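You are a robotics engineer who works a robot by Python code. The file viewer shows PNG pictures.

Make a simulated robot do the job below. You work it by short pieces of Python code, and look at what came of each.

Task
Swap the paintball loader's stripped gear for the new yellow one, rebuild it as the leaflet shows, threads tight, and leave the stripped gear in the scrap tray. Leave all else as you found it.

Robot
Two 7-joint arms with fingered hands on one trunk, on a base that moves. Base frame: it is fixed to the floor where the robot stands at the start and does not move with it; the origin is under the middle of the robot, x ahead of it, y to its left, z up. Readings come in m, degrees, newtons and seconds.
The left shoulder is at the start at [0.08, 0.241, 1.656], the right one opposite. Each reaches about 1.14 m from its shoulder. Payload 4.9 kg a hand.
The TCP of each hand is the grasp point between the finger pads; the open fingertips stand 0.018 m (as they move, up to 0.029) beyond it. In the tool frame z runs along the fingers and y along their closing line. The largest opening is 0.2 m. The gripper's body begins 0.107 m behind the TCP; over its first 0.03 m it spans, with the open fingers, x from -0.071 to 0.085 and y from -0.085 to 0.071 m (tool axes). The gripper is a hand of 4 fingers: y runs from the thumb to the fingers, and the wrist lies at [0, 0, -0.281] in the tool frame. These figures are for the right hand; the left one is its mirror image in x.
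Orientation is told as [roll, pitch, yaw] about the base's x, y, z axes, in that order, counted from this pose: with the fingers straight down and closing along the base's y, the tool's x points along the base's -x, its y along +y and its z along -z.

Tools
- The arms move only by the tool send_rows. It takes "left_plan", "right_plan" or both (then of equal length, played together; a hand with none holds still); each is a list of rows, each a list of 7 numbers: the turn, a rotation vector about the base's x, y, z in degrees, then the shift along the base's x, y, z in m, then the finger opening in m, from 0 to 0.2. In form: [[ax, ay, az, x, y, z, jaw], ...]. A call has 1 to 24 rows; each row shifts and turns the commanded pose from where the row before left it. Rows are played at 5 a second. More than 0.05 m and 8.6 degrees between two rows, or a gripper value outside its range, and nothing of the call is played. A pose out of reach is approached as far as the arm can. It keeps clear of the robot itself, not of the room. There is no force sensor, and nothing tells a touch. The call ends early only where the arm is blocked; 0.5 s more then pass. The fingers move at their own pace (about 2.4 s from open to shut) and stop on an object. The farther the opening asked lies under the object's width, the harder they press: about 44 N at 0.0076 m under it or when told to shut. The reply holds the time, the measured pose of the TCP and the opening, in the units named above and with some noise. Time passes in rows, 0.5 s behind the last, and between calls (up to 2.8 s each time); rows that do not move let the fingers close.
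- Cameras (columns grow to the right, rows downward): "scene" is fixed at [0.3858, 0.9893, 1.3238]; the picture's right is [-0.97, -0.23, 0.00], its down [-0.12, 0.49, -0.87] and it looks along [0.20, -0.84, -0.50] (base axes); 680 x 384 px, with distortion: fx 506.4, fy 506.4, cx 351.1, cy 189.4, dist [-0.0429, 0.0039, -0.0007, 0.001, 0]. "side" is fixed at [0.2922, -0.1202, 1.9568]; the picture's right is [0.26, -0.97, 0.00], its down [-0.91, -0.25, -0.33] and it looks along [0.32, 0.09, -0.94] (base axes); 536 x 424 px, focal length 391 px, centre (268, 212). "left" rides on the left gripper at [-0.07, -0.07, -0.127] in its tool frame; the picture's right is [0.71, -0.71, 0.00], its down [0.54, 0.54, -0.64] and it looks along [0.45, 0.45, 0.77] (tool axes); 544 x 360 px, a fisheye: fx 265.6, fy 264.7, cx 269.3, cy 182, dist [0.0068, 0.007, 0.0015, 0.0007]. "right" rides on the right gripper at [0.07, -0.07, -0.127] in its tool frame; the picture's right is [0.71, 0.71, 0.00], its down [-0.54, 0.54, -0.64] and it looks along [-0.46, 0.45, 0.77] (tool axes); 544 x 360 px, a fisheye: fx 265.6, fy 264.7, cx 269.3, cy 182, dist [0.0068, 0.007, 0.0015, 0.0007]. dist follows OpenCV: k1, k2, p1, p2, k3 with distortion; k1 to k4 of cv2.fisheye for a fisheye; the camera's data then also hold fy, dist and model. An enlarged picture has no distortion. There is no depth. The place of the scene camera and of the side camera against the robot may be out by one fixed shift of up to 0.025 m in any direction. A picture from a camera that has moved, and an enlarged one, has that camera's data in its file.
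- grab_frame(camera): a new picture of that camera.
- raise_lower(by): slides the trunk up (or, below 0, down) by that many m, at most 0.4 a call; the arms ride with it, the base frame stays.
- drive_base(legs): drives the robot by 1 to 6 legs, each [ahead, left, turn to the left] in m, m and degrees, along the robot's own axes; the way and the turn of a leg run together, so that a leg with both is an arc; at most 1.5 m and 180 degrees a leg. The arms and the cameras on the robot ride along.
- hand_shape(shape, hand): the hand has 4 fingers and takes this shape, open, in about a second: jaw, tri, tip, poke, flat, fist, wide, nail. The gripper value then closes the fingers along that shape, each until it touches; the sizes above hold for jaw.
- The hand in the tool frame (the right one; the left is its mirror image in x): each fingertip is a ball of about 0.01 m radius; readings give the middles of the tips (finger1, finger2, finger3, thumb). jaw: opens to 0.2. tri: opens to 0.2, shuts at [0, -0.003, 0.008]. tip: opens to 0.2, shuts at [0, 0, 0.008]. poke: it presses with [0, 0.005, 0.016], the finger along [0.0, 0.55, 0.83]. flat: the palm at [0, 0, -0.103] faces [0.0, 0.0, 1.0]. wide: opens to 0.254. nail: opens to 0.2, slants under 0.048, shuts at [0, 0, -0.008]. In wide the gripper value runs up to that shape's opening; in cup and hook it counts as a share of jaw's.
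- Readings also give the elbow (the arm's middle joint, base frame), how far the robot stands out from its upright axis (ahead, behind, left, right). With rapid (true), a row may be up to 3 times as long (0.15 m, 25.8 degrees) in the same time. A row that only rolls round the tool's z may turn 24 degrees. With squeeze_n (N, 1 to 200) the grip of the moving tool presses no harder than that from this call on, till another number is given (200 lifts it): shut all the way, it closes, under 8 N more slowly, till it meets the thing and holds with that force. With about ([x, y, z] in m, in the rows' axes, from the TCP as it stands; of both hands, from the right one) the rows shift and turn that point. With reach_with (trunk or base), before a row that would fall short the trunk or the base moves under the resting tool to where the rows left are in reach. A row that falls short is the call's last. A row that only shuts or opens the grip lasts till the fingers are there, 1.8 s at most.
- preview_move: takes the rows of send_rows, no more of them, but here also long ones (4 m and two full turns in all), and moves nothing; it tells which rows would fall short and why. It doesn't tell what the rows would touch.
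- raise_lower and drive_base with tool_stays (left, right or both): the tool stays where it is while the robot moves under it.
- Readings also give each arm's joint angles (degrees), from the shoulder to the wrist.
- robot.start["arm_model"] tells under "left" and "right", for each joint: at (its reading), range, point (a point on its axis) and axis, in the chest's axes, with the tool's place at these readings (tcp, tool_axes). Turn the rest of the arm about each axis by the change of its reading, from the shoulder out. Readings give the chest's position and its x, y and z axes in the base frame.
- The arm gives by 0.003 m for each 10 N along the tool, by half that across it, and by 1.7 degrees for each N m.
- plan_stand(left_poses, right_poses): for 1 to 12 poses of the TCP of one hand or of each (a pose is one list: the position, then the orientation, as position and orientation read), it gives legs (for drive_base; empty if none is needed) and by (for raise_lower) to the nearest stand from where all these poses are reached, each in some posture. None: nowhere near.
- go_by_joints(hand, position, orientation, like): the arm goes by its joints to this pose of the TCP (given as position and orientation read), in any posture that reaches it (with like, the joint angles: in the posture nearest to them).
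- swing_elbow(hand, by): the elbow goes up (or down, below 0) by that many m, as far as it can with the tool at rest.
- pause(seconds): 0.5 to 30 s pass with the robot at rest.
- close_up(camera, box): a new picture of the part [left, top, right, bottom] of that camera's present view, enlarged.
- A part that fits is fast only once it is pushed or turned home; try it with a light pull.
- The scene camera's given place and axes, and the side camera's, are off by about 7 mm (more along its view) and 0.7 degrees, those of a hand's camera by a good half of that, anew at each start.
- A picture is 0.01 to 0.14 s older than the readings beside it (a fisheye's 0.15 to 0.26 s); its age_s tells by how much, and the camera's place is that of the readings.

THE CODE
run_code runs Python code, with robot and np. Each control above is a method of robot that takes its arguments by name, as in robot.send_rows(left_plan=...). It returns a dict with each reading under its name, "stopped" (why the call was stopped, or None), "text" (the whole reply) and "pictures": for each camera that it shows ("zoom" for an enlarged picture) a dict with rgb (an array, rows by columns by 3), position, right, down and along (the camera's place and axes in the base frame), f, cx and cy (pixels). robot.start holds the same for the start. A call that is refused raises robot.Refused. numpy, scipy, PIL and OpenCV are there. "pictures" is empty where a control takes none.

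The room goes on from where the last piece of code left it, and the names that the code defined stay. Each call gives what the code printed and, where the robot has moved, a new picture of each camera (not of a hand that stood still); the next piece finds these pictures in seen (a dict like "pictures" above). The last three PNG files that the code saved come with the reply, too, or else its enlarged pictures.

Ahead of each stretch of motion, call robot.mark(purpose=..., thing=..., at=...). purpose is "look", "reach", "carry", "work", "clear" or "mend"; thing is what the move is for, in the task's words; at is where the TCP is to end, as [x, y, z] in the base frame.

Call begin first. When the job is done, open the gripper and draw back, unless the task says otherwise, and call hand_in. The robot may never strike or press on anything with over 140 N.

Request:
begin()

```text
The code runs in /workdir/runs/start0.
time_s: 0.0
left_position: [0.4851, 0.3292, 1.0096]
left_orientation: [0.1, 0.1, 0.1]
left_opening: 0.2002
left_shape: jaw
left_fingertips: [[-0.1097, -0.0004, 0.0078], [0.0007, 0.1099, 0.0084], [0.1097, -0.0003, 0.0079], [0.0001, -0.11, 0.0079]]
left_joint angles: [10.6, -4.6, 1.9, 112.1, 0.2, -107.4, 77.5]
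left_elbow: [0.0863, 0.2406, 1.2051]
right_position: [0.6624, -0.5432, 1.0907]
right_orientation: [0.1, 0.1, 0.0]
right_opening: 0.1998
right_shape: jaw
right_fingertips: [[0.1093, 0.0002, 0.0082], [0.0004, 0.1089, 0.0081], [-0.1092, -0.0004, 0.0093], [0.0003, -0.11, 0.0083]]
right_joint angles: [64.0, 40.8, -61.3, 80.6, 35.7, -100.6, -92.2]
right_elbow: [0.2471, -0.499, 1.3305]
trunk travel left (down, up): [-0.674, 0.166]
robot x, y, heading: [-0.0003, -0.0005, -0.1]
stands out: [0.783, 0.3, 0.451, 0.664]
chest position: [0.0054, -0.0018, 1.6558]
chest axes: [[1.0, 0.0, -0.0032], [0.0, 1.0, 0.0012], [0.0032, -0.0012, 1.0]]
at 0 s; pictures: scene, right, left, side
```

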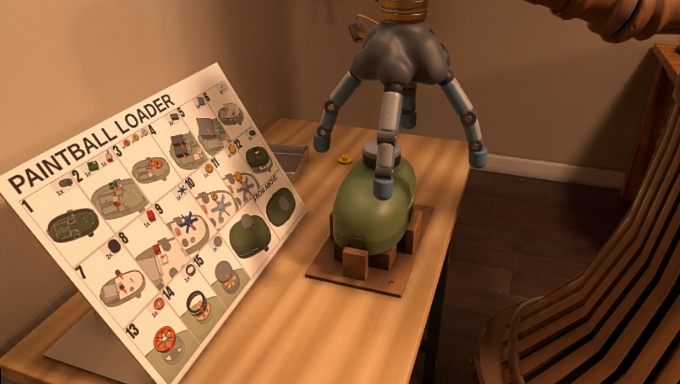

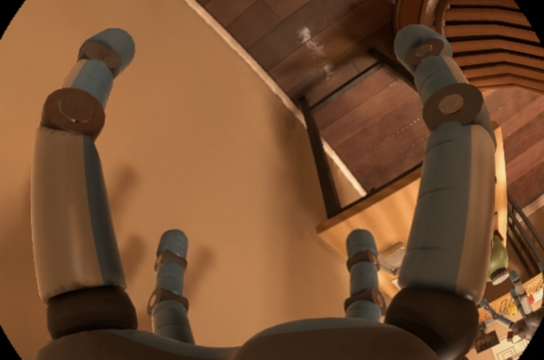

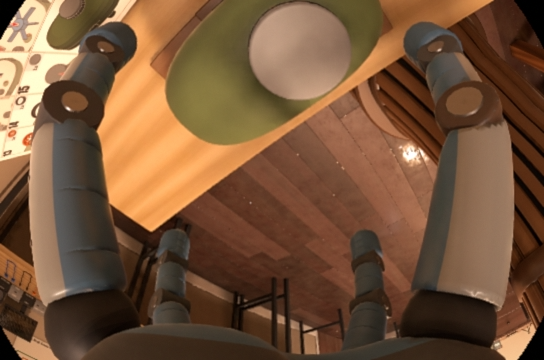

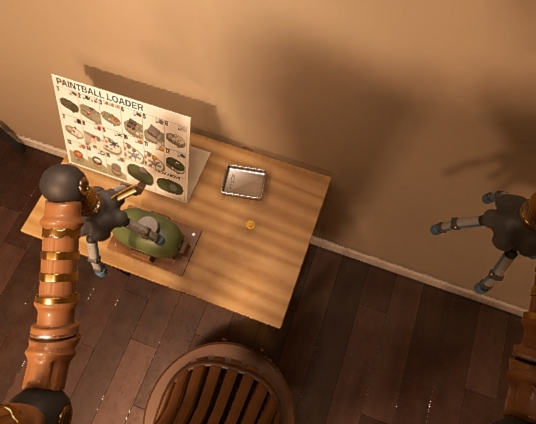

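```python
import numpy as np
from PIL import Image
print(robot.start.keys())
print({k:v for k,v in robot.start.items() if k not in ('pictures',)})
r=robot.close_up(camera="scene", box=[0,55,320,384])
print(r['pictures'].keys(), r['pictures']['zoom']['rgb'].shape)
r=robot.close_up(camera="side", box=[45,65,205,210])
```

```text
dict_keys(['stopped', 'text', 'time_s', 'left_position', 'left_orientation', 'left_opening', 'left_shape', 'left_fingertips', 'left_joint angles', 'left_elbow', 'right_position', 'right_orientation', 'right_opening', 'right_shape', 'right_fingertips', 'right_joint angles', 'right_elbow', 'trunk travel left (down, up)', 'robot x, y, heading', 'stands out', 'chest position', 'chest axes', 'pictures', 'arm_model'])
{'stopped': None, 'text': 'time_s: 0.0\nleft_position: [0.4851, 0.3292, 1.0096]\nleft_orientation: [0.1, 0.1, 0.1]\nleft_opening: 0.2002\nleft_shape: jaw\nleft_fingertips: [[-0.1097, -0.0004, 0.0078], [0.0007, 0.1099, 0.0084], [0.1097, -0.0003, 0.0079], [0.0001, -0.11, 0.0079]]\nleft_joint angles: [10.6, -4.6, 1.9, 112.1, 0.2, -107.4, 77.5]\nleft_elbow: [0.0863, 0.2406, 1.2051]\nright_position: [0.6624, -0.5432, 1.0907]\nright_orientation: [0.1, 0.1, 0.0]\nright_opening: 0.1998\nright_shape: jaw\nright_fingertips: [[0.1093, 0.0002, 0.0082], [0.0004, 0.1089, 0.0081], [-0.1092, -0.0004, 0.0093], [0.0003, -0.11, 0.0083]]\nright_joint angles: [64.0, 40.8, -61.3, 80.6, 35.7, -100.6, -92.2]\nright_elbow: [0.2471, -0.499, 1.3305]\ntrunk travel left (down, up): [-0.674, 0.166]\nrobot x, y, heading: [-0.0003, -0.0005, -0.1]\nstands out: [0.783, 0.3, 0.451, 0.664]\nchest position: [0.0054, -0.0018, 1.6558]\nchest axes: [[1.0, 0.0, -0.0032], [0.0, 1.0, 0.0012], [0.0032, -0.0012, 1.0]]', 'time_s': 0.0, 'left_position': [0.4851, 0.3292, 1.0096], 'left_orientation':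 [0.1, 0.1, 0.1], 'left_opening': 0.2002, 'left_shape': 'jaw', 'left_fingertips': [[-0.1097, -0.0004, 0.0078], [0.0007, 0.1099, 0.0084], [0.1097, -0.0003, 0.0079], [0.0001, -0.11, 0.0079]], 'left_joint angles': [10.6, -4.6, 1.9, 112.1, 0.2, -107.4, 77.5], 'left_elbow': [0.0863, 0.2406, 1.2051], 'right_position': [0.6624, -0.5432, 1.0907], 'right_orientation': [0.1, 0.1, 0.0], 'right_opening': 0.1998, 'right_shape': 'jaw', 'right_fingertips': [[0.1093, 0.0002, 0.0082], [0.0004, 0.1089, 0.0081], [-0.1092, -0.0004, 0.0093], [0.0003, -0.11, 0.0083]], 'right_joint angles': [64.0, 40.8, -61.3, 80.6, 35.7, -100.6, -92.2], 'right_elbow': [0.2471, -0.499, 1.3305], 'trunk travel left (down, up)': [-0.674, 0.166], 'robot x, y, heading': [-0.0003, -0.0005, -0.1], 'stands out': [0.783, 0.3, 0.451, 0.664], 'chest position': [0.0054, -0.0018, 1.6558], 'chest axes': [[1.0, 0.0, -0.0032], [0.0, 1.0, 0.0012], [0.0032, -0.0012, 1.0]], 'arm_model': {'left': {'at': [10.61, -4.61, 1.94, 112.1, 0.2, -107.37, 77.52], 'range': [[-107.0, 107.0], [-66.0, 124.0], [-147.0, 147.0], [2.0, 147.0], [-164.0, 164.0], [-115.0, 115.0], [-172.0, 172.0]], 'point': [[0.0743, 0.2431, 0.1104], [0.0747, 0.243, 0.0001], [0.0645, 0.2408, -0.1337], [0.081, 0.2448, -0.449], [0.2162, 0.2748, -0.4483], [0.4773, 0.3329, -0.3632], [0.4776, 0.3328, -0.4332]], 'axis': [[-0.0032, 0.0012, 1.0], [0.1841, -0.9829, 0.0018], [0.0758, 0.016, 0.997], [0.2172, -0.9761, -0.0008], [-0.9302, -0.2067, -0.3034], [0.2161, -0.9764, 0.0025], [-0.0054, 0.0014, 1.0]], 'slides': [False, False, False, False, False, False, False], 'tcp': [0.4788, 0.3325, -0.6439], 'tool_axes': [[-1.0, 0.0, -0.0054], [0.0, 1.0, -0.0014], [0.0054, -0.0014, -1.0]]}, 'right': {'at': [63.97, 40.85, -61.34, 80.62, 35.73, -100.6, -92.19], 'range': [[-107.0, 107.0], [-66.0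, 124.0], [-147.0, 147.0], [2.0, 147.0], [-164.0, 164.0], [-115.0, 115.0], [-172.0, 172.0]], 'point': [[0.0743, -0.2388, 0.111], [0.0747, -0.2389, 0.0007], [0.1135, -0.3179, -0.1006], [0.2433, -0.4997, -0.3237], [0.3783, -0.5291, -0.3317], [0.6538, -0.5395, -0.2785], [0.6542, -0.5396, -0.3485]], 'axis': [[0.0032, -0.0012, -1.0], [-0.8986, -0.4388, -0.0024], [0.2895, -0.5886, -0.7548], [-0.1416, -0.8062, 0.5744], [0.9812, -0.0373, 0.1894], [-0.0383, -0.9993, 0.0013], [0.0055, -0.0015, -1.0]], 'slides': [False, False, False, False, False, False, False], 'tcp': [0.6553, -0.54, -0.5592], 'tool_axes': [[-1.0, 0.0001, -0.0055], [0.0001, 1.0, -0.0015], [0.0055, -0.0015, -1.0]]}}}
dict_keys(['zoom']) (385, 680, 3)
at 0 s; pictures: 002_zoom.png, 003_zoom.png
```

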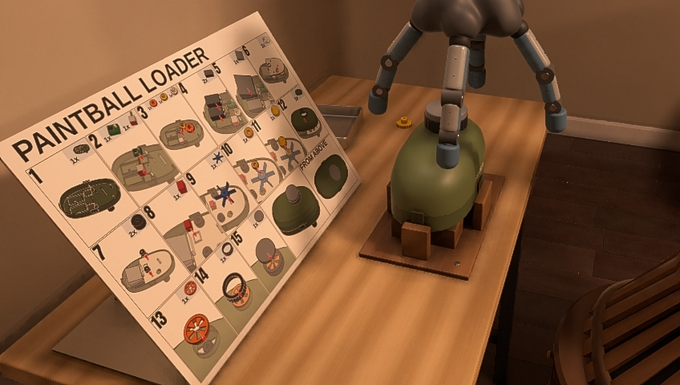

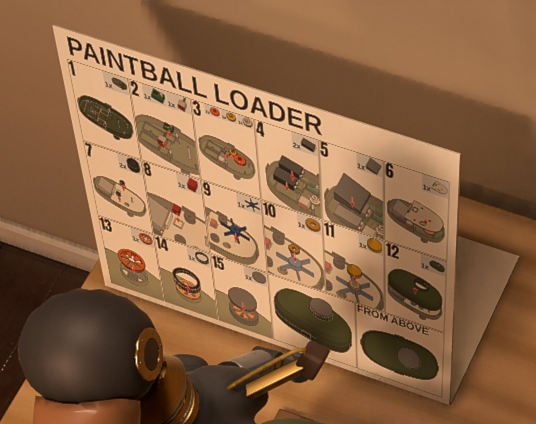

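```python
import cv2
print({k:(v if k!='rgb' else v.shape) for k,v in r['pictures']['zoom'].items()})
for c in robot.start['pictures']:
    print(c,{k:(v if k!='rgb' else v.shape) for k,v in robot.start['pictures'][c].items()})
def zoom(cam,box):
    return robot.close_up(camera=cam,box=[int(b) for b in box])['pictures']['zoom']
def save(name,rgb,s=1):
    im=Image.fromarray(np.ascontiguousarray(rgb).astype(np.uint8))
    if s!=1: im=im.resize((int(im.width*s),int(im.height*s)),Image.LANCZOS)
    im.save(name)
def ray(p,u,v):
    R=np.array([p['right'],p['down'],p['along']],float).T
    f=p['f']; fy=p.get('fy',f)
    K=np.array([[f,0,p['cx']],[0,fy,p['cy']],[0,0,1.]])
    if p.get('dist') is not None:
        pts=np.array([[[u,v]]],float)
        if 'fish' in str(p.get('model')):
            xd=(u-p['cx'])/f; yd=(v-p['cy'])/fy; td=np.hypot(xd,yd); k=p['dist']; t=td
            for _ in range(20): t=td/(1+k[0]*t**2+k[1]*t**4+k[2]*t**6+k[3]*t**8)
            d=np.array([xd/td*np.sin(t),yd/td*np.sin(t),np.cos(t)]) if td>1e-9 else np.array([0,0,1.])
        else:
            x=cv2.undistortPoints(pts,K,np.array(p['dist'],float))[0,0]; d=np.array([x[0],x[1],1.])
    else:
        d=np.array([(u-p['cx'])/f,(v-p['cy'])/fy,1.])
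    d=R@d
    return np.array(p['position'],float), d/np.linalg.norm(d)
def proj(p,X):
    X=np.asarray(X,float); sh=X.shape[:-1]; X=X.reshape(-1,3)
    R=np.array([p['right'],p['down'],p['along']],float)
    c=(X-np.array(p['position']))@R.T
    f=p['f']; fy=p.get('fy',f)
    if p.get('dist') is not None and 'fish' in str(p.get('model')):
        rr=np.hypot(c[:,0],c[:,1])+1e-12; t=np.arctan2(rr,c[:,2]); k=p['dist']
        td=t*(1+k[0]*t**2+k[1]*t**4+k[2]*t**6+k[3]*t**8)
        x=c[:,0]/rr*td; y=c[:,1]/rr*td
    else:
        x=c[:,0]/c[:,2]; y=c[:,1]/c[:,2]
        if p.get('dist') is not None:
            k1,k2,p1,p2,k3=p['dist']; r2=x*x+y*y; g=1+k1*r2+k2*r2**2+k3*r2**3
            x,y=x*g+2*p1*x*y+p2*(r2+2*x*x), y*g+p1*(r2+2*y*y)+2*p2*x*y
    return np.stack([x*f+p['cx'],y*fy+p['cy']],-1).reshape(sh+(2,))
def tri(*obs):
    A=np.zeros((3,3)); b=np.zeros(3); rs=[]
    for p,u,v in obs:
        o,d=ray(p,u,v); M=np.eye(3)-np.outer(d,d); A+=M; b+=M@o; rs.append((o,M))
    X=np.linalg.solve(A,b)
    return X,[round(float(np.linalg.norm(M@(X-o))),4) for o,M in rs]
def onz(p,u,v,z):
    o,d=ray(p,u,v); return o+d*(z-o[2])/d[2]
S0=robot.start['pictures']
# leaflet corners
for a,b in [((217,62),(191,117)),((307,211),(187,202)),((0,176),(52,75))]:
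    print(tri((S0['scene'],*a),(S0['side'],*b)))
print('gear',tri((S0['scene'],344,159),(S0['side'],250,224)))
print('corner',tri((S0['scene'],283,119),(S0['side'],331,177)))
```

```text
{'position': array([ 0.2922, -0.1202,  1.9568]), 'right': array([ 0.2604, -0.9655,  0.    ]), 'down': array([-0.9101, -0.2454, -0.334 ]), 'along': array([ 0.3225,  0.087 , -0.9426]), 'f': 1142.3, 'cx': 686.2, 'cy': 429.8, 'age_s': 0.064, 'rgb': (424, 536, 3)}
scene {'position': array([0.3858, 0.9893, 1.3238]), 'right': array([-0.9728, -0.2318,  0.    ]), 'down': array([-0.1161,  0.487 , -0.8657]), 'along': array([ 0.2007, -0.8421, -0.5006]), 'f': 506.4, 'cx': 351.1, 'cy': 189.4, 'fy': 506.4, 'dist': array([-0.0429,  0.0039, -0.0007,  0.001 ,  0.    ]), 'model': 'radial', 'age_s': 0.081, 'rgb': (384, 680, 3)}
right {'position': array([ 0.5916, -0.6113,  1.2194]), 'right': array([-0.7071,  0.7071,  0.0024]), 'down': array([0.5429, 0.5407, 0.6426]), 'along': array([ 0.4531,  0.4557, -0.7662]), 'f': 265.6, 'cx': 269.3, 'cy': 182.0, 'fy': 264.7, 'dist': array([0.0068, 0.007 , 0.0015, 0.0007]), 'model': 'fisheye', 'age_s': 0.179, 'rgb': (360, 544, 3)}
left {'position': array([0.5547, 0.2593, 1.1375]), 'right': array([-7.066e-01, -7.076e-01, -5.000e-04]), 'down': array([-0.5417,  0.5405,  0.6438]), 'along': array([-0.4552,  0.4552, -0.7652]), 'f': 265.6, 'cx': 269.3, 'cy': 182.0, 'fy': 264.7, 'dist': array([0.0068, 0.007 , 0.0015, 0.0007]), 'model': 'fisheye', 'age_s': 0.203, 'rgb': (360, 544, 3)}
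side {'position': array([ 0.2922, -0.1202,  1.9568]), 'right': array([ 0.2604, -0.9655,  0.    ]), 'down': array([-0.9101, -0.2454, -0.334 ]), 'along': array([ 0.3225,  0.087 , -0.9426]), 'f': 390.7, 'cx': 268.0, 'cy': 212.0, 'age_s': 0.064, 'rgb': (424, 536, 3)}
(array([0.79648184, 0.22360153, 1.08311745]), [0.0043, 0.0043])
(array([0.64839003, 0.23738955, 0.81907461]), [0.0007, 0.0007])
(array([0.83008805, 0.6393772 , 1.07838006]), [0.0079, 0.0079])
gear (array([0.62935385, 0.02710978, 0.82609534]), [0.0018, 0.0018])
corner (array([ 0.84828658, -0.17844771,  0.81871652]), [0.0001, 0.0001])
at 0 s; pictures: none, as the robot has not moved
```

```python
def mosaic(cam,box,tw,th,step=0.85):
    tiles=[]
    xs=np.arange(box[0],box[2]-tw*0.15,tw*step); ys=np.arange(box[1],box[3]-th*0.15,th*step)
    W,H={'scene':(680,384),'side':(536,424),'left':(544,360),'right':(544,360)}[cam]
    for y in ys:
        for x in xs:
            x0=min(x,W-tw); y0=min(y,H-th)
            tiles.append(zoom(cam,[x0,y0,x0+tw,y0+th]))
    return tiles
def render(tiles,P):
    out=np.zeros(P.shape[:2]+(3,),np.float32); ws=np.zeros(P.shape[:2],np.float32)
    for t in tiles:
        uv=proj(t,P).astype(np.float32); h,w=t['rgb'].shape[:2]
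        m=np.minimum(np.minimum(uv[...,0],w-1-uv[...,0]),np.minimum(uv[...,1],h-1-uv[...,1])).clip(0,30)
        if m.max()<=0: continue
        im=cv2.remap(t['rgb'],uv[...,0],uv[...,1],cv2.INTER_CUBIC)
        out+=im*m[...,None]; ws+=m
    return (out/np.maximum(ws,1e-6)[...,None]).clip(0,255).astype(np.uint8)
T_sc=mosaic('scene',[0,55,310,384],113,64)
T_si=mosaic('side',[45,68,200,208],89,70)
print(len(T_sc),len(T_si))
TR=np.array([0.7965,0.2236,1.0831]); BR=np.array([0.6484,0.2374,0.819]); TL=np.array([0.830,0.645,1.080])
def grid(O,ex,ey,w,h,res):
    u,v=np.meshgrid(np.arange(w)*res,np.arange(h)*res)
    return O+u[...,None]*ex+v[...,None]*ey
ex=(TR-TL); ex/=np.linalg.norm(ex); ey=BR-TR; ey-=ex*(ey@ex); ey/=np.linalg.norm(ey)
G=grid(TL-0.02*ex-0.01*ey,ex,ey,2300,1650,0.0002)
L1=render(T_sc,G); L2=render(T_si,G)
save('L1.png',L1,0.7); save('L2.png',L2,0.7)
```

```text
24 6
at 0 s; pictures: L1.png, L2.png
```

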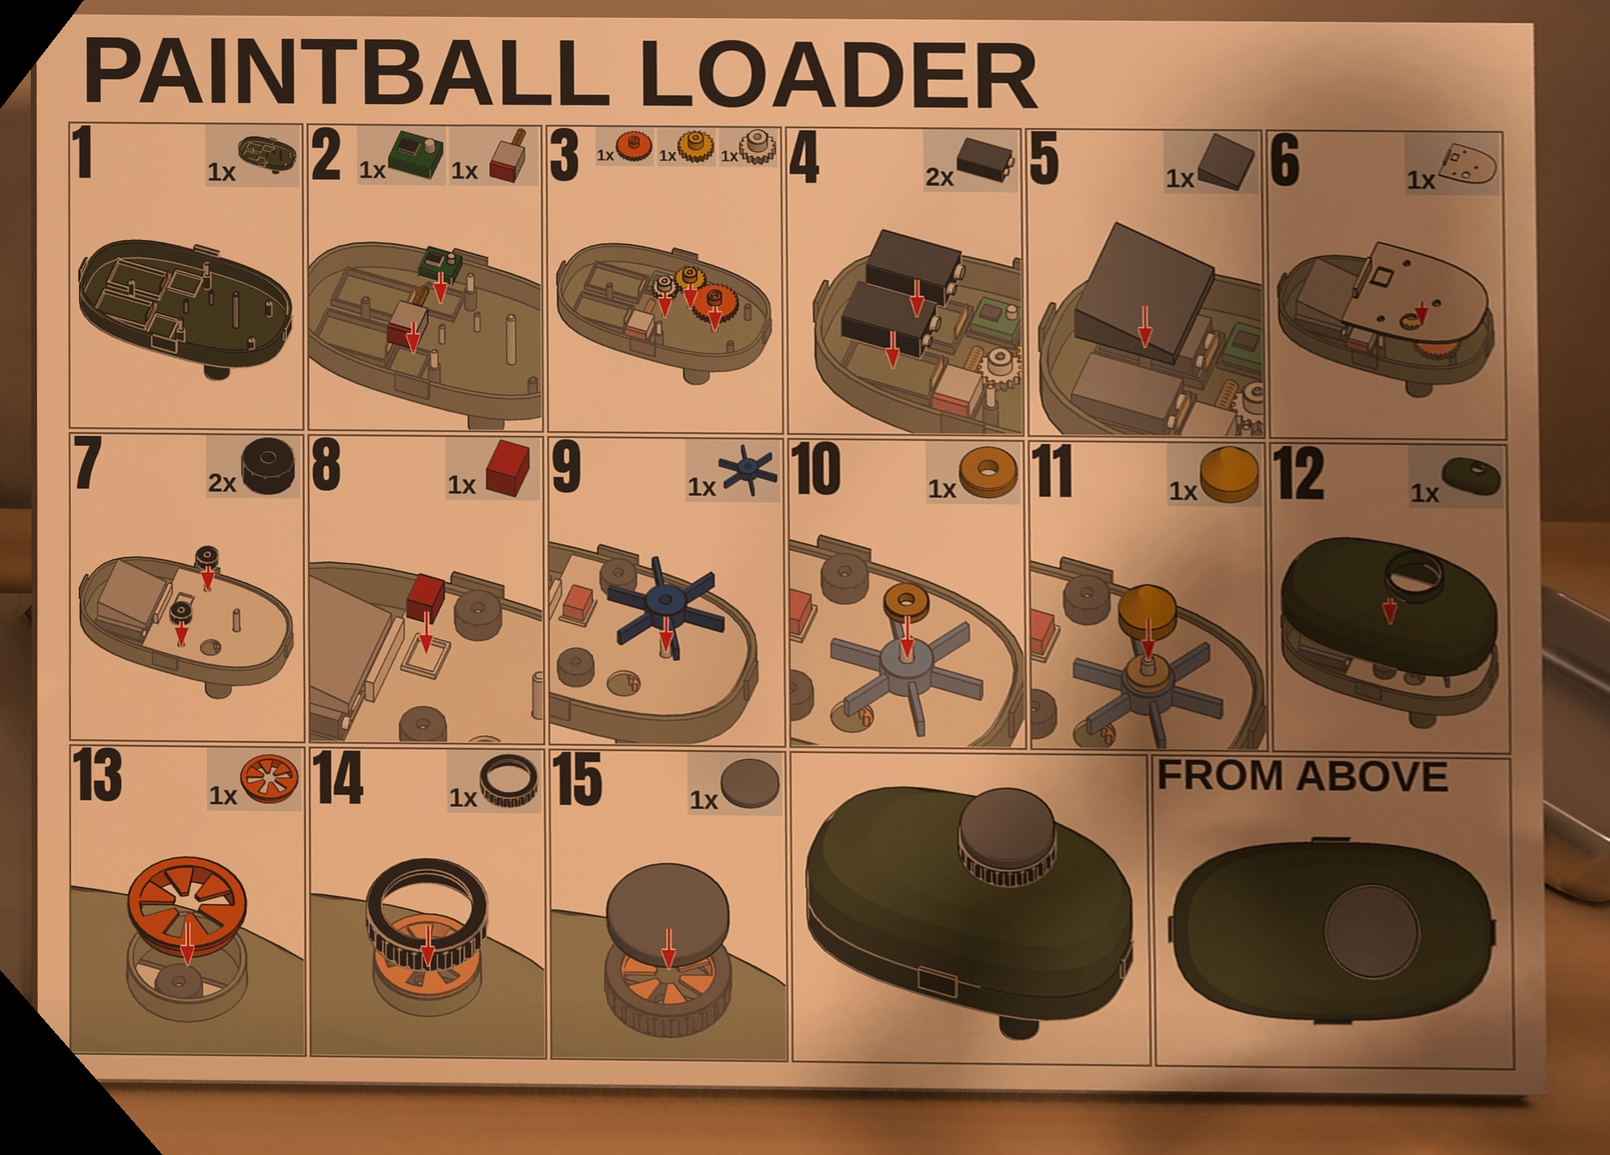

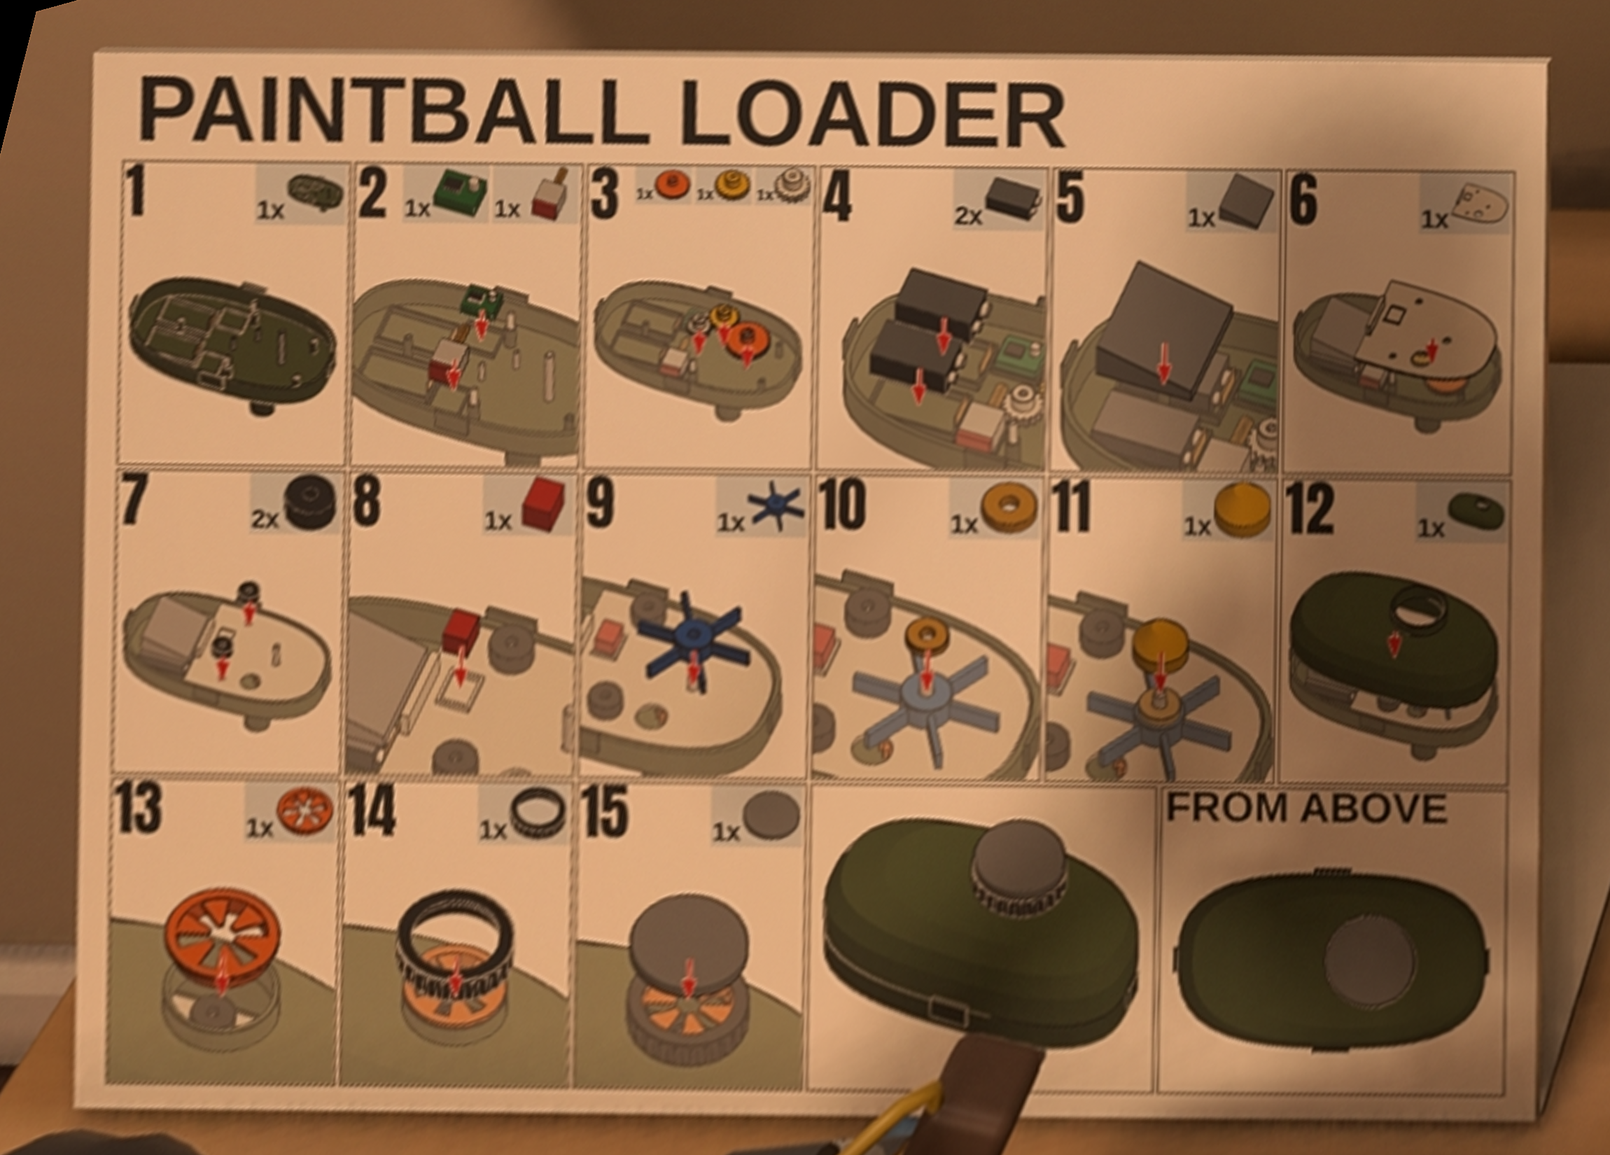

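```python
def Lcrop(x0,y0,x1,y1,name,s=3.2):
    O=TL-0.02*ex-0.01*ey+ex*x0/0.7*0.0002+ey*y0/0.7*0.0002
    G=grid(O,ex,ey,int((x1-x0)*s),int((y1-y0)*s),0.0002/0.7/s)
    im=render(T_sc,G).astype(float)
    im=(im/np.percentile(im.reshape(-1,3),97,axis=0)).clip(0,1)**0.8*255
    save(name,im)
Lcrop(65,120,790,435,'a.png',2.4)
Lcrop(785,120,1510,440,'b.png',2.4)
Lcrop(65,430,790,745,'c.png',2.4)
```

```text
at 0 s; pictures: a.png, b.png, c.png
```

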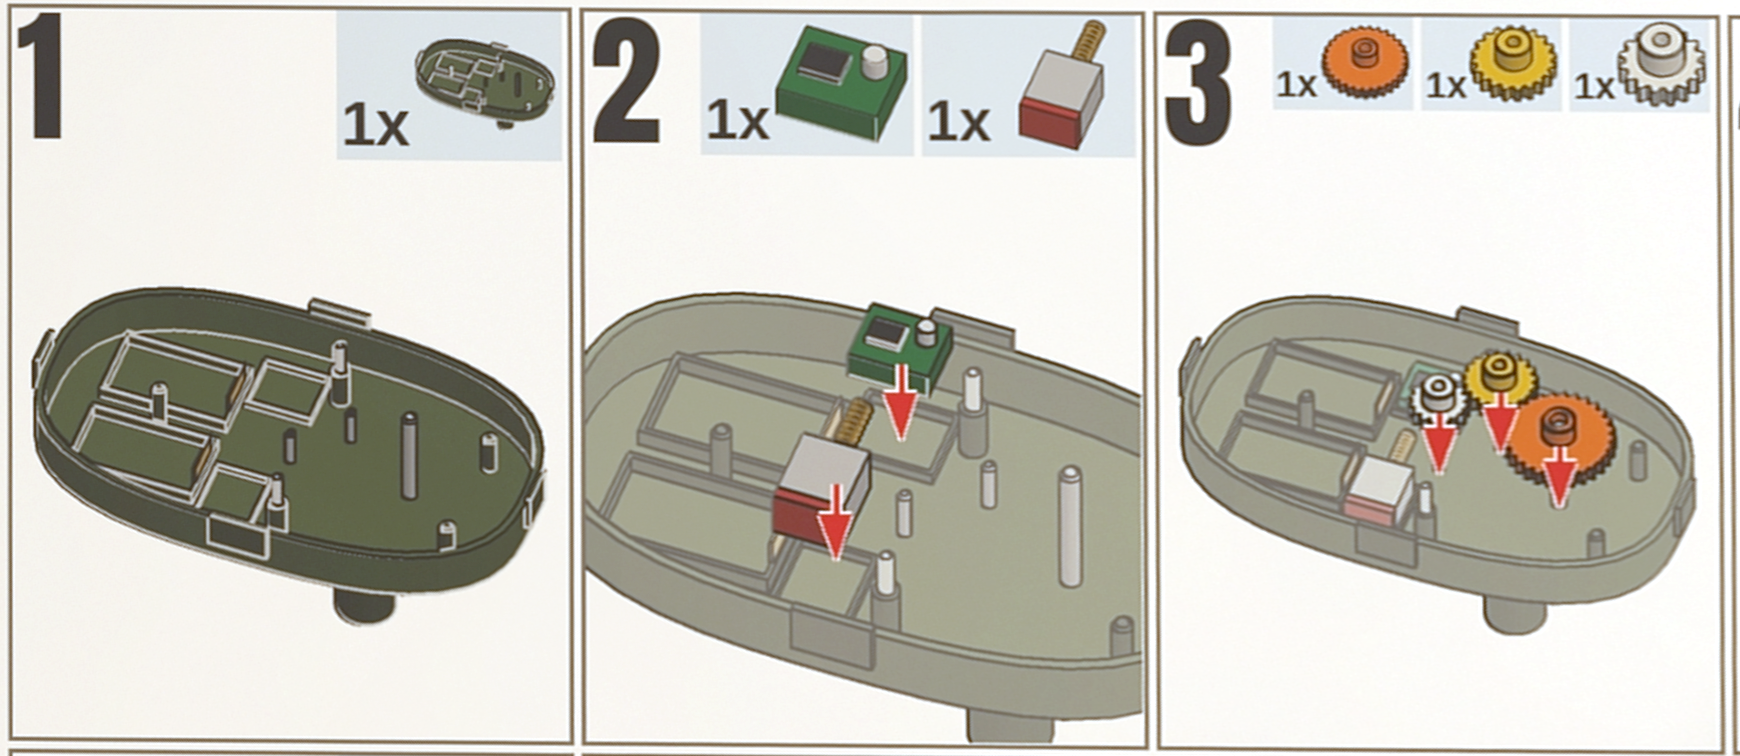

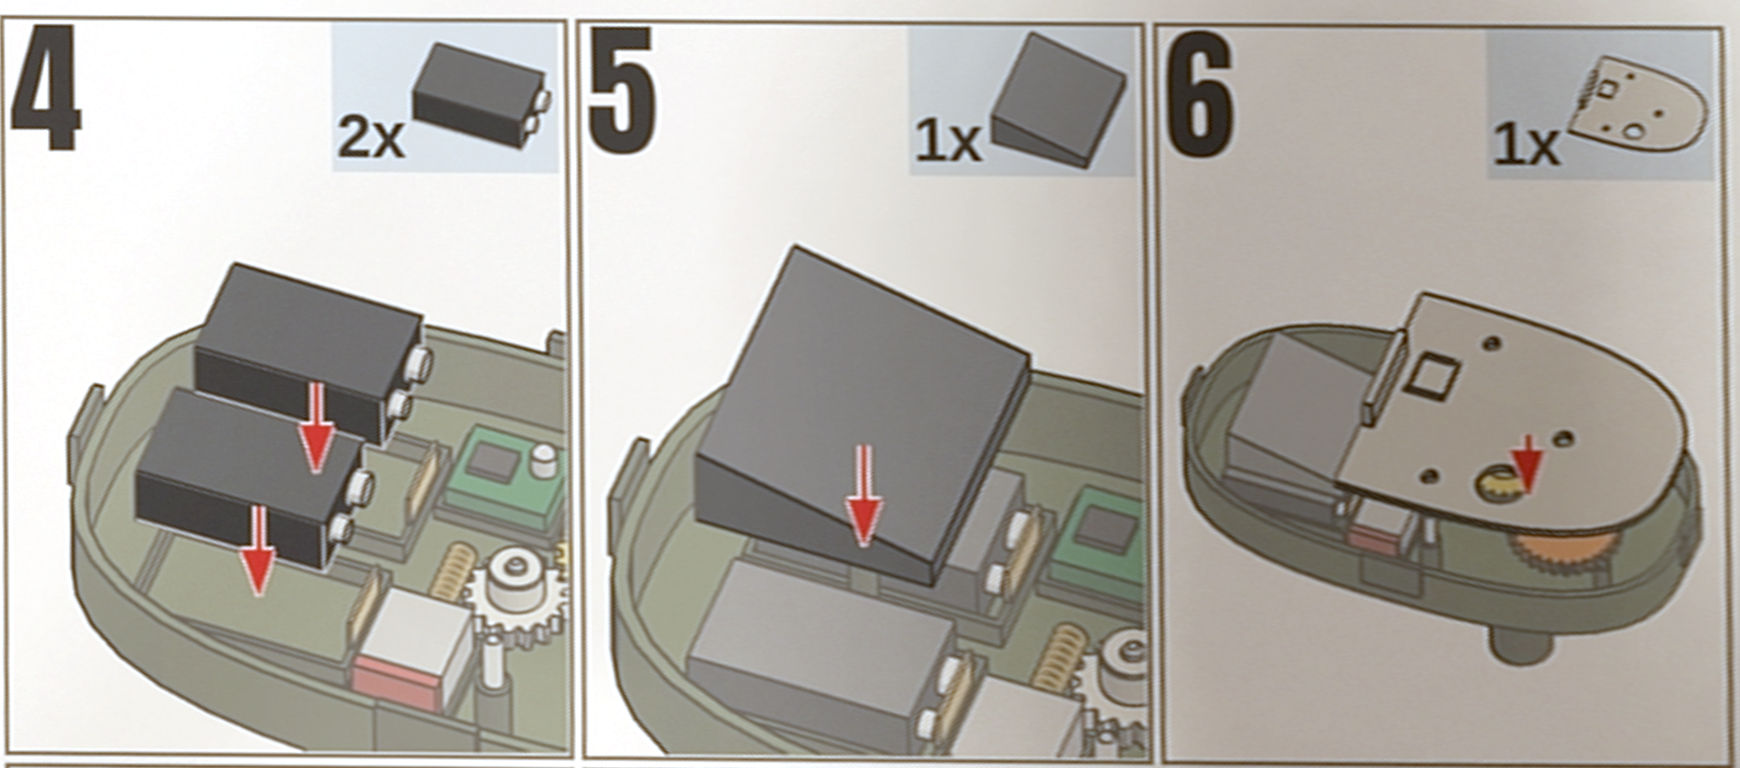

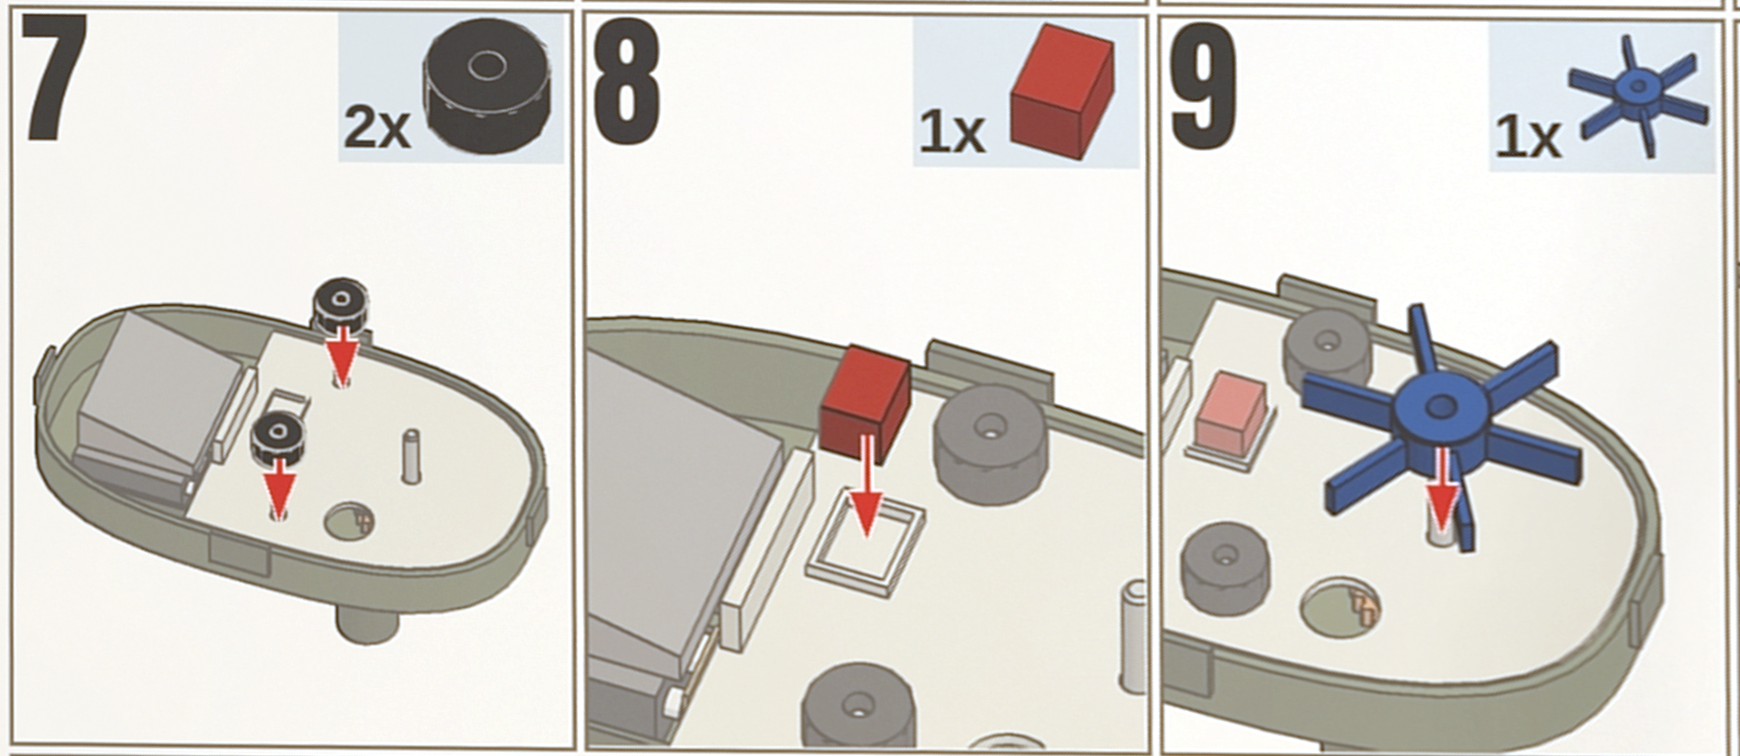

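```python
Lcrop(785,435,1515,755,'a.png',2.4)
Lcrop(65,745,790,1065,'b.png',2.4)
Lcrop(785,745,1520,1075,'c.png',2.4)
```

```text
at 0 s; pictures: a.png, b.png, c.png
```

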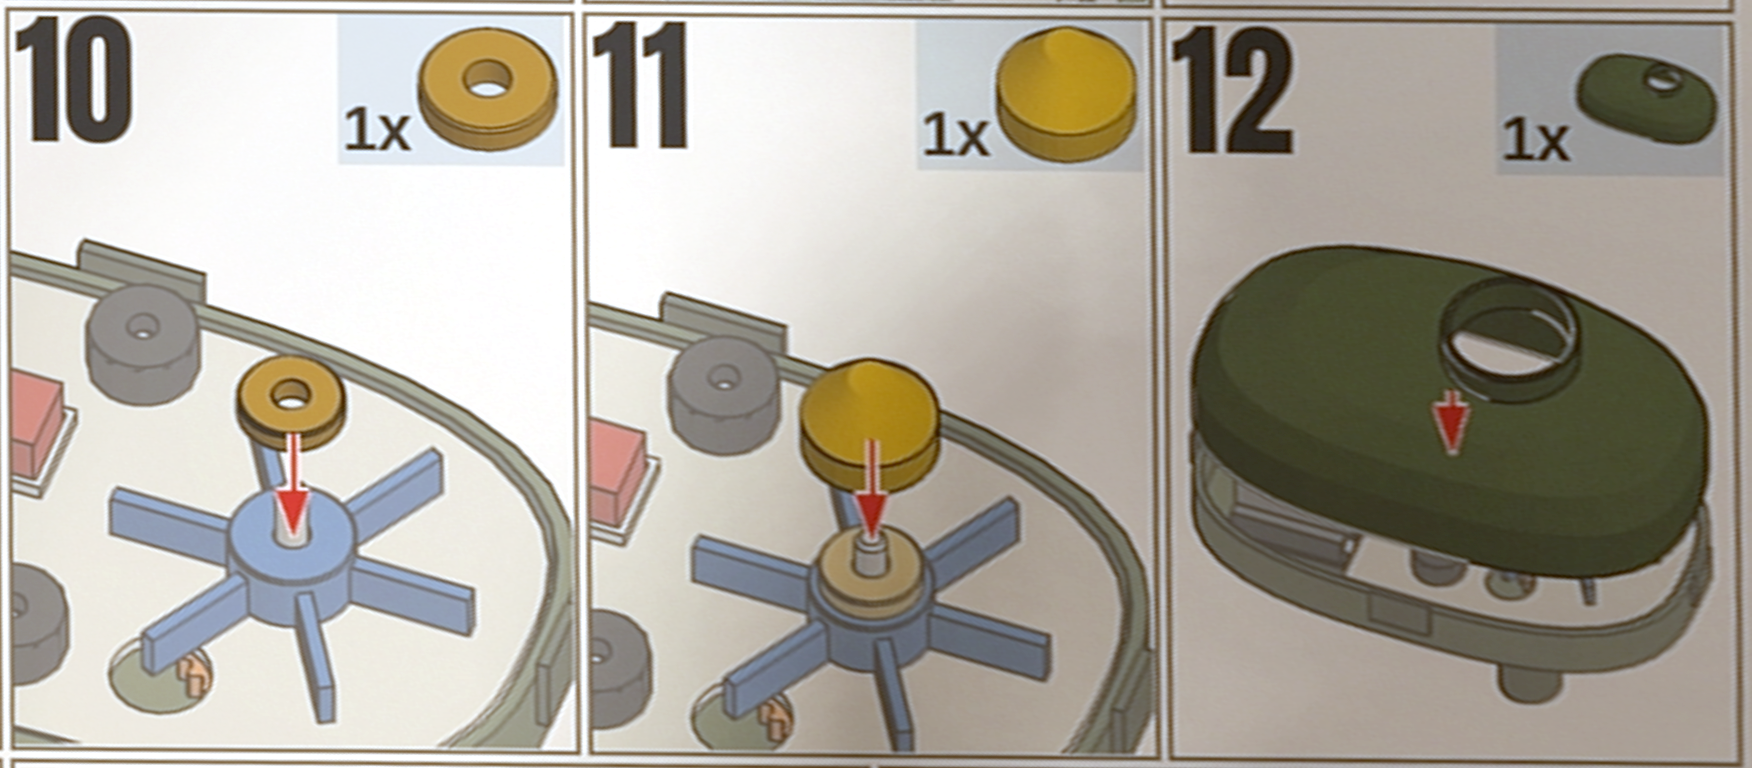

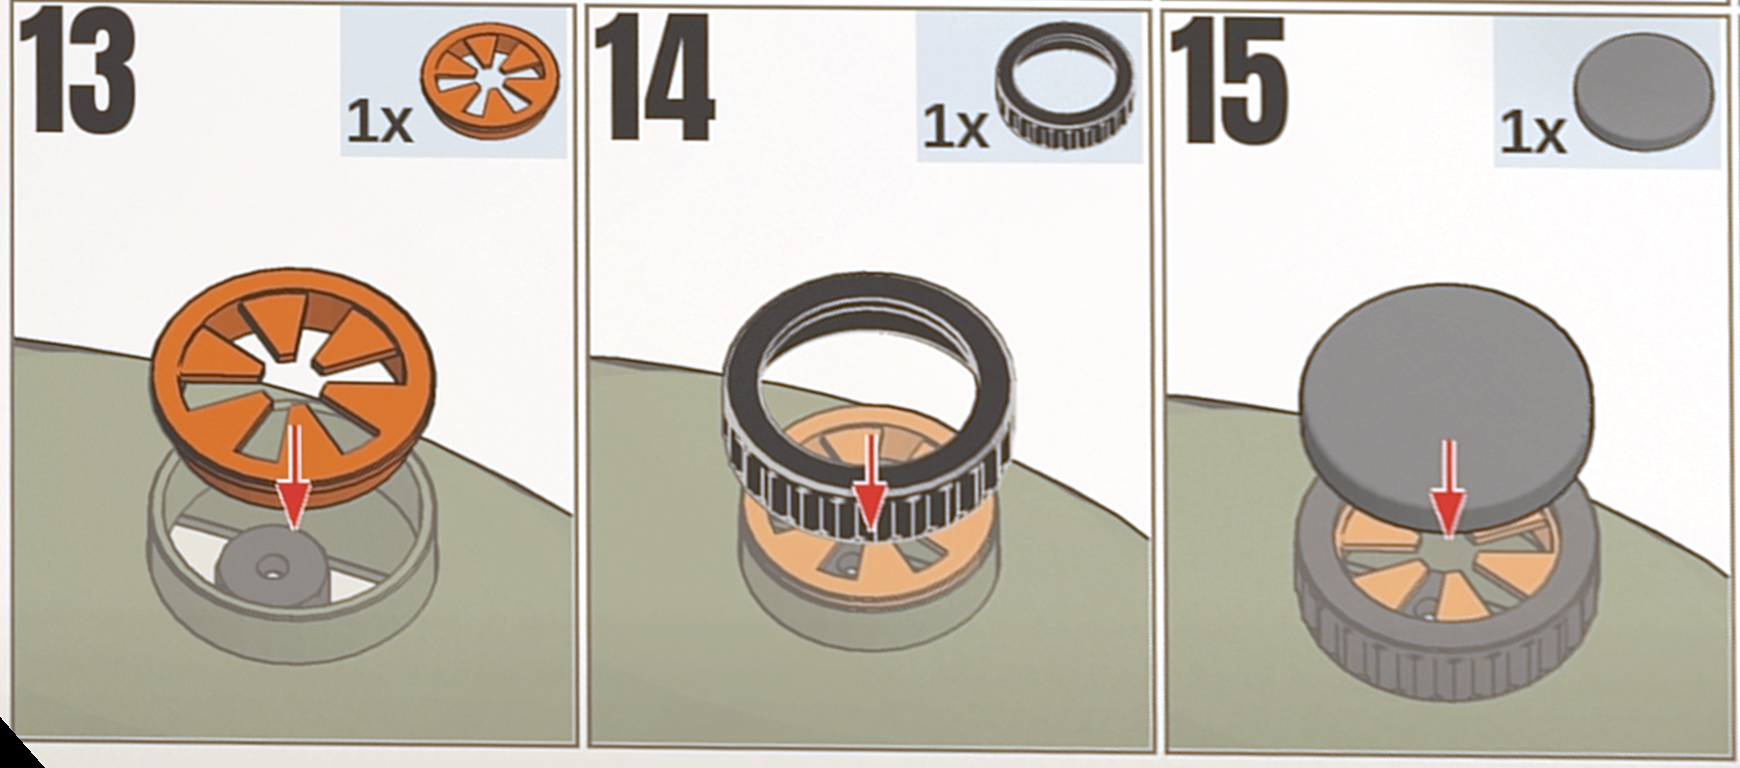

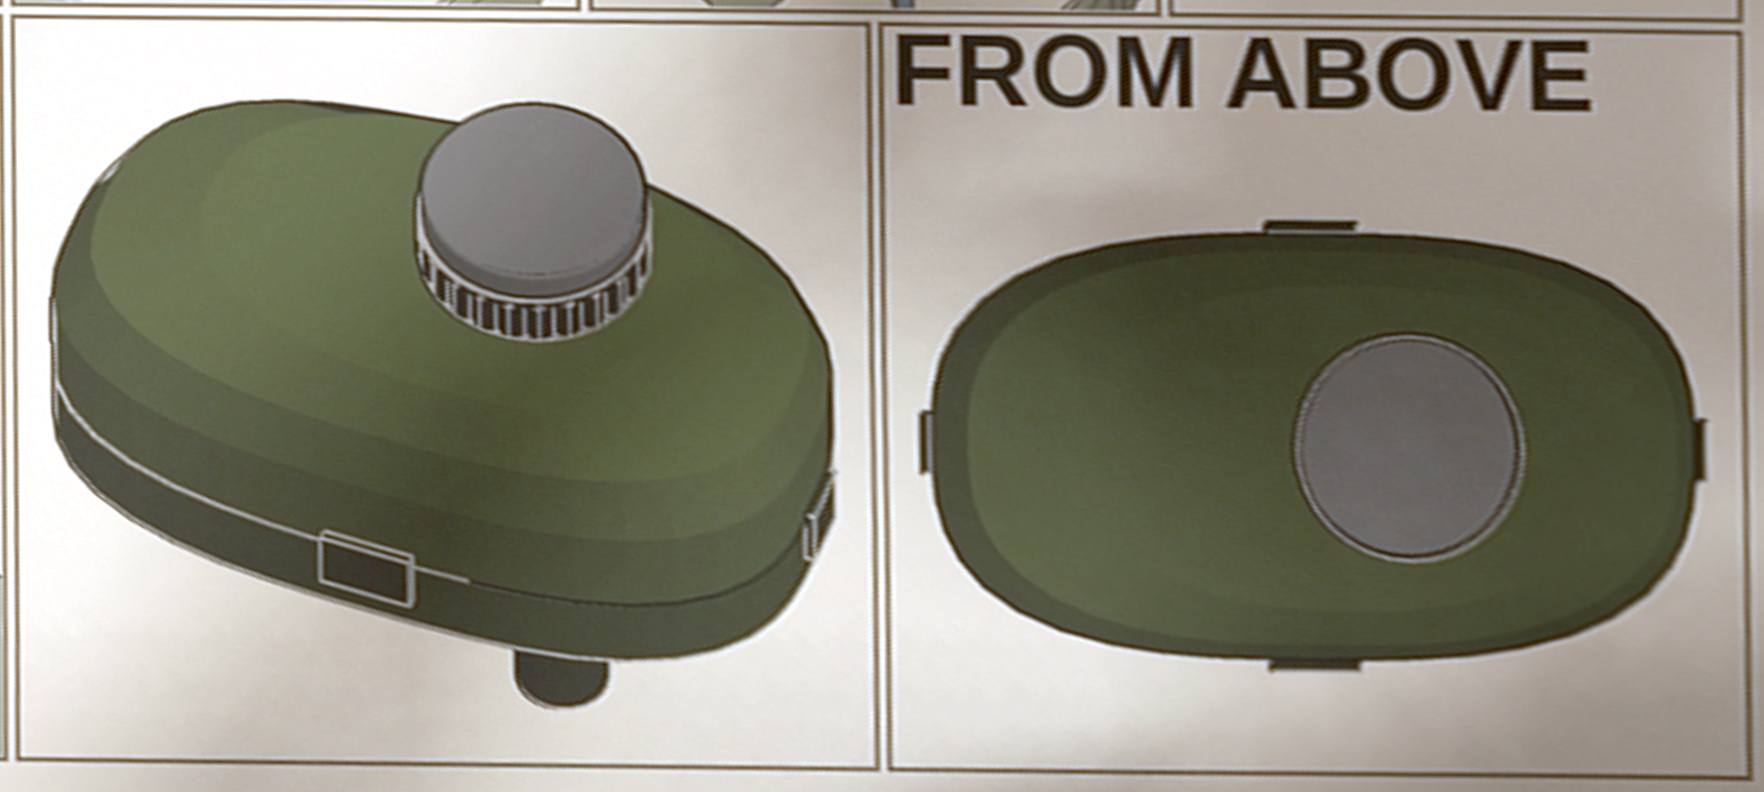

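```python
def view(cam,box,name,s=6,gain=True):
    # mosaic of 6x tiles into one virtual pinhole picture
    W,H={'scene':(680,384),'side':(536,424),'left':(544,360),'right':(544,360)}[cam]
    tw,th=int(np.ceil(W/min(s,6))),int(np.ceil(H/min(s,6)))
    tiles=mosaic(cam,box,tw,th)
    p=robot.grab_frame(camera=cam)['pictures'][cam]
    o,d=ray(p,(box[0]+box[2])/2,(box[1]+box[3])/2)
    if cam in('scene','side'):
        q=dict(position=p['position'],right=p['right'],down=p['down'],along=p['along'],f=p['f']*s,cx=(p['cx']-box[0])*s,cy=(p['cy']-box[1])*s)
    else:
        rt=np.array(p['right'])-d*(d@np.array(p['right'])); rt/=np.linalg.norm(rt)
        q=dict(position=p['position'],right=rt,down=np.cross(d,rt),along=d,f=p['f']*s,cx=(box[2]-box[0])*s/2,cy=(box[3]-box[1])*s/2)
    u,v=np.meshgrid(np.arange(int((box[2]-box[0])*s)),np.arange(int((box[3]-box[1])*s)))
    P=np.array(q['position'])+np.array(q['along'])+((u-q['cx'])/q['f'])[...,None]*np.array(q['right'])+((v-q['cy'])/q['f'])[...,None]*np.array(q['down'])
    im=render(tiles,P); q['rgb']=im
    if name: save(name,enh(im) if gain else im)
    return q
def enh(im):
    im=im.astype(float)
    return ((im/np.percentile(im.reshape(-1,3),99.5,axis=0)).clip(0,1)**0.7*255).astype(np.uint8)
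A0=view('scene',[265,110,495,310],'a.png')
B0=view('side',[85,150,285,290],'b.png')
C0=view('left',[140,0,400,160],'c.png',s=5)
print(zoom('left',[200,0,400,130]).keys())
```

```text
dict_keys(['position', 'right', 'down', 'along', 'f', 'cx', 'cy', 'age_s', 'rgb'])
at 0 s; pictures: a.png, b.png, c.png
```

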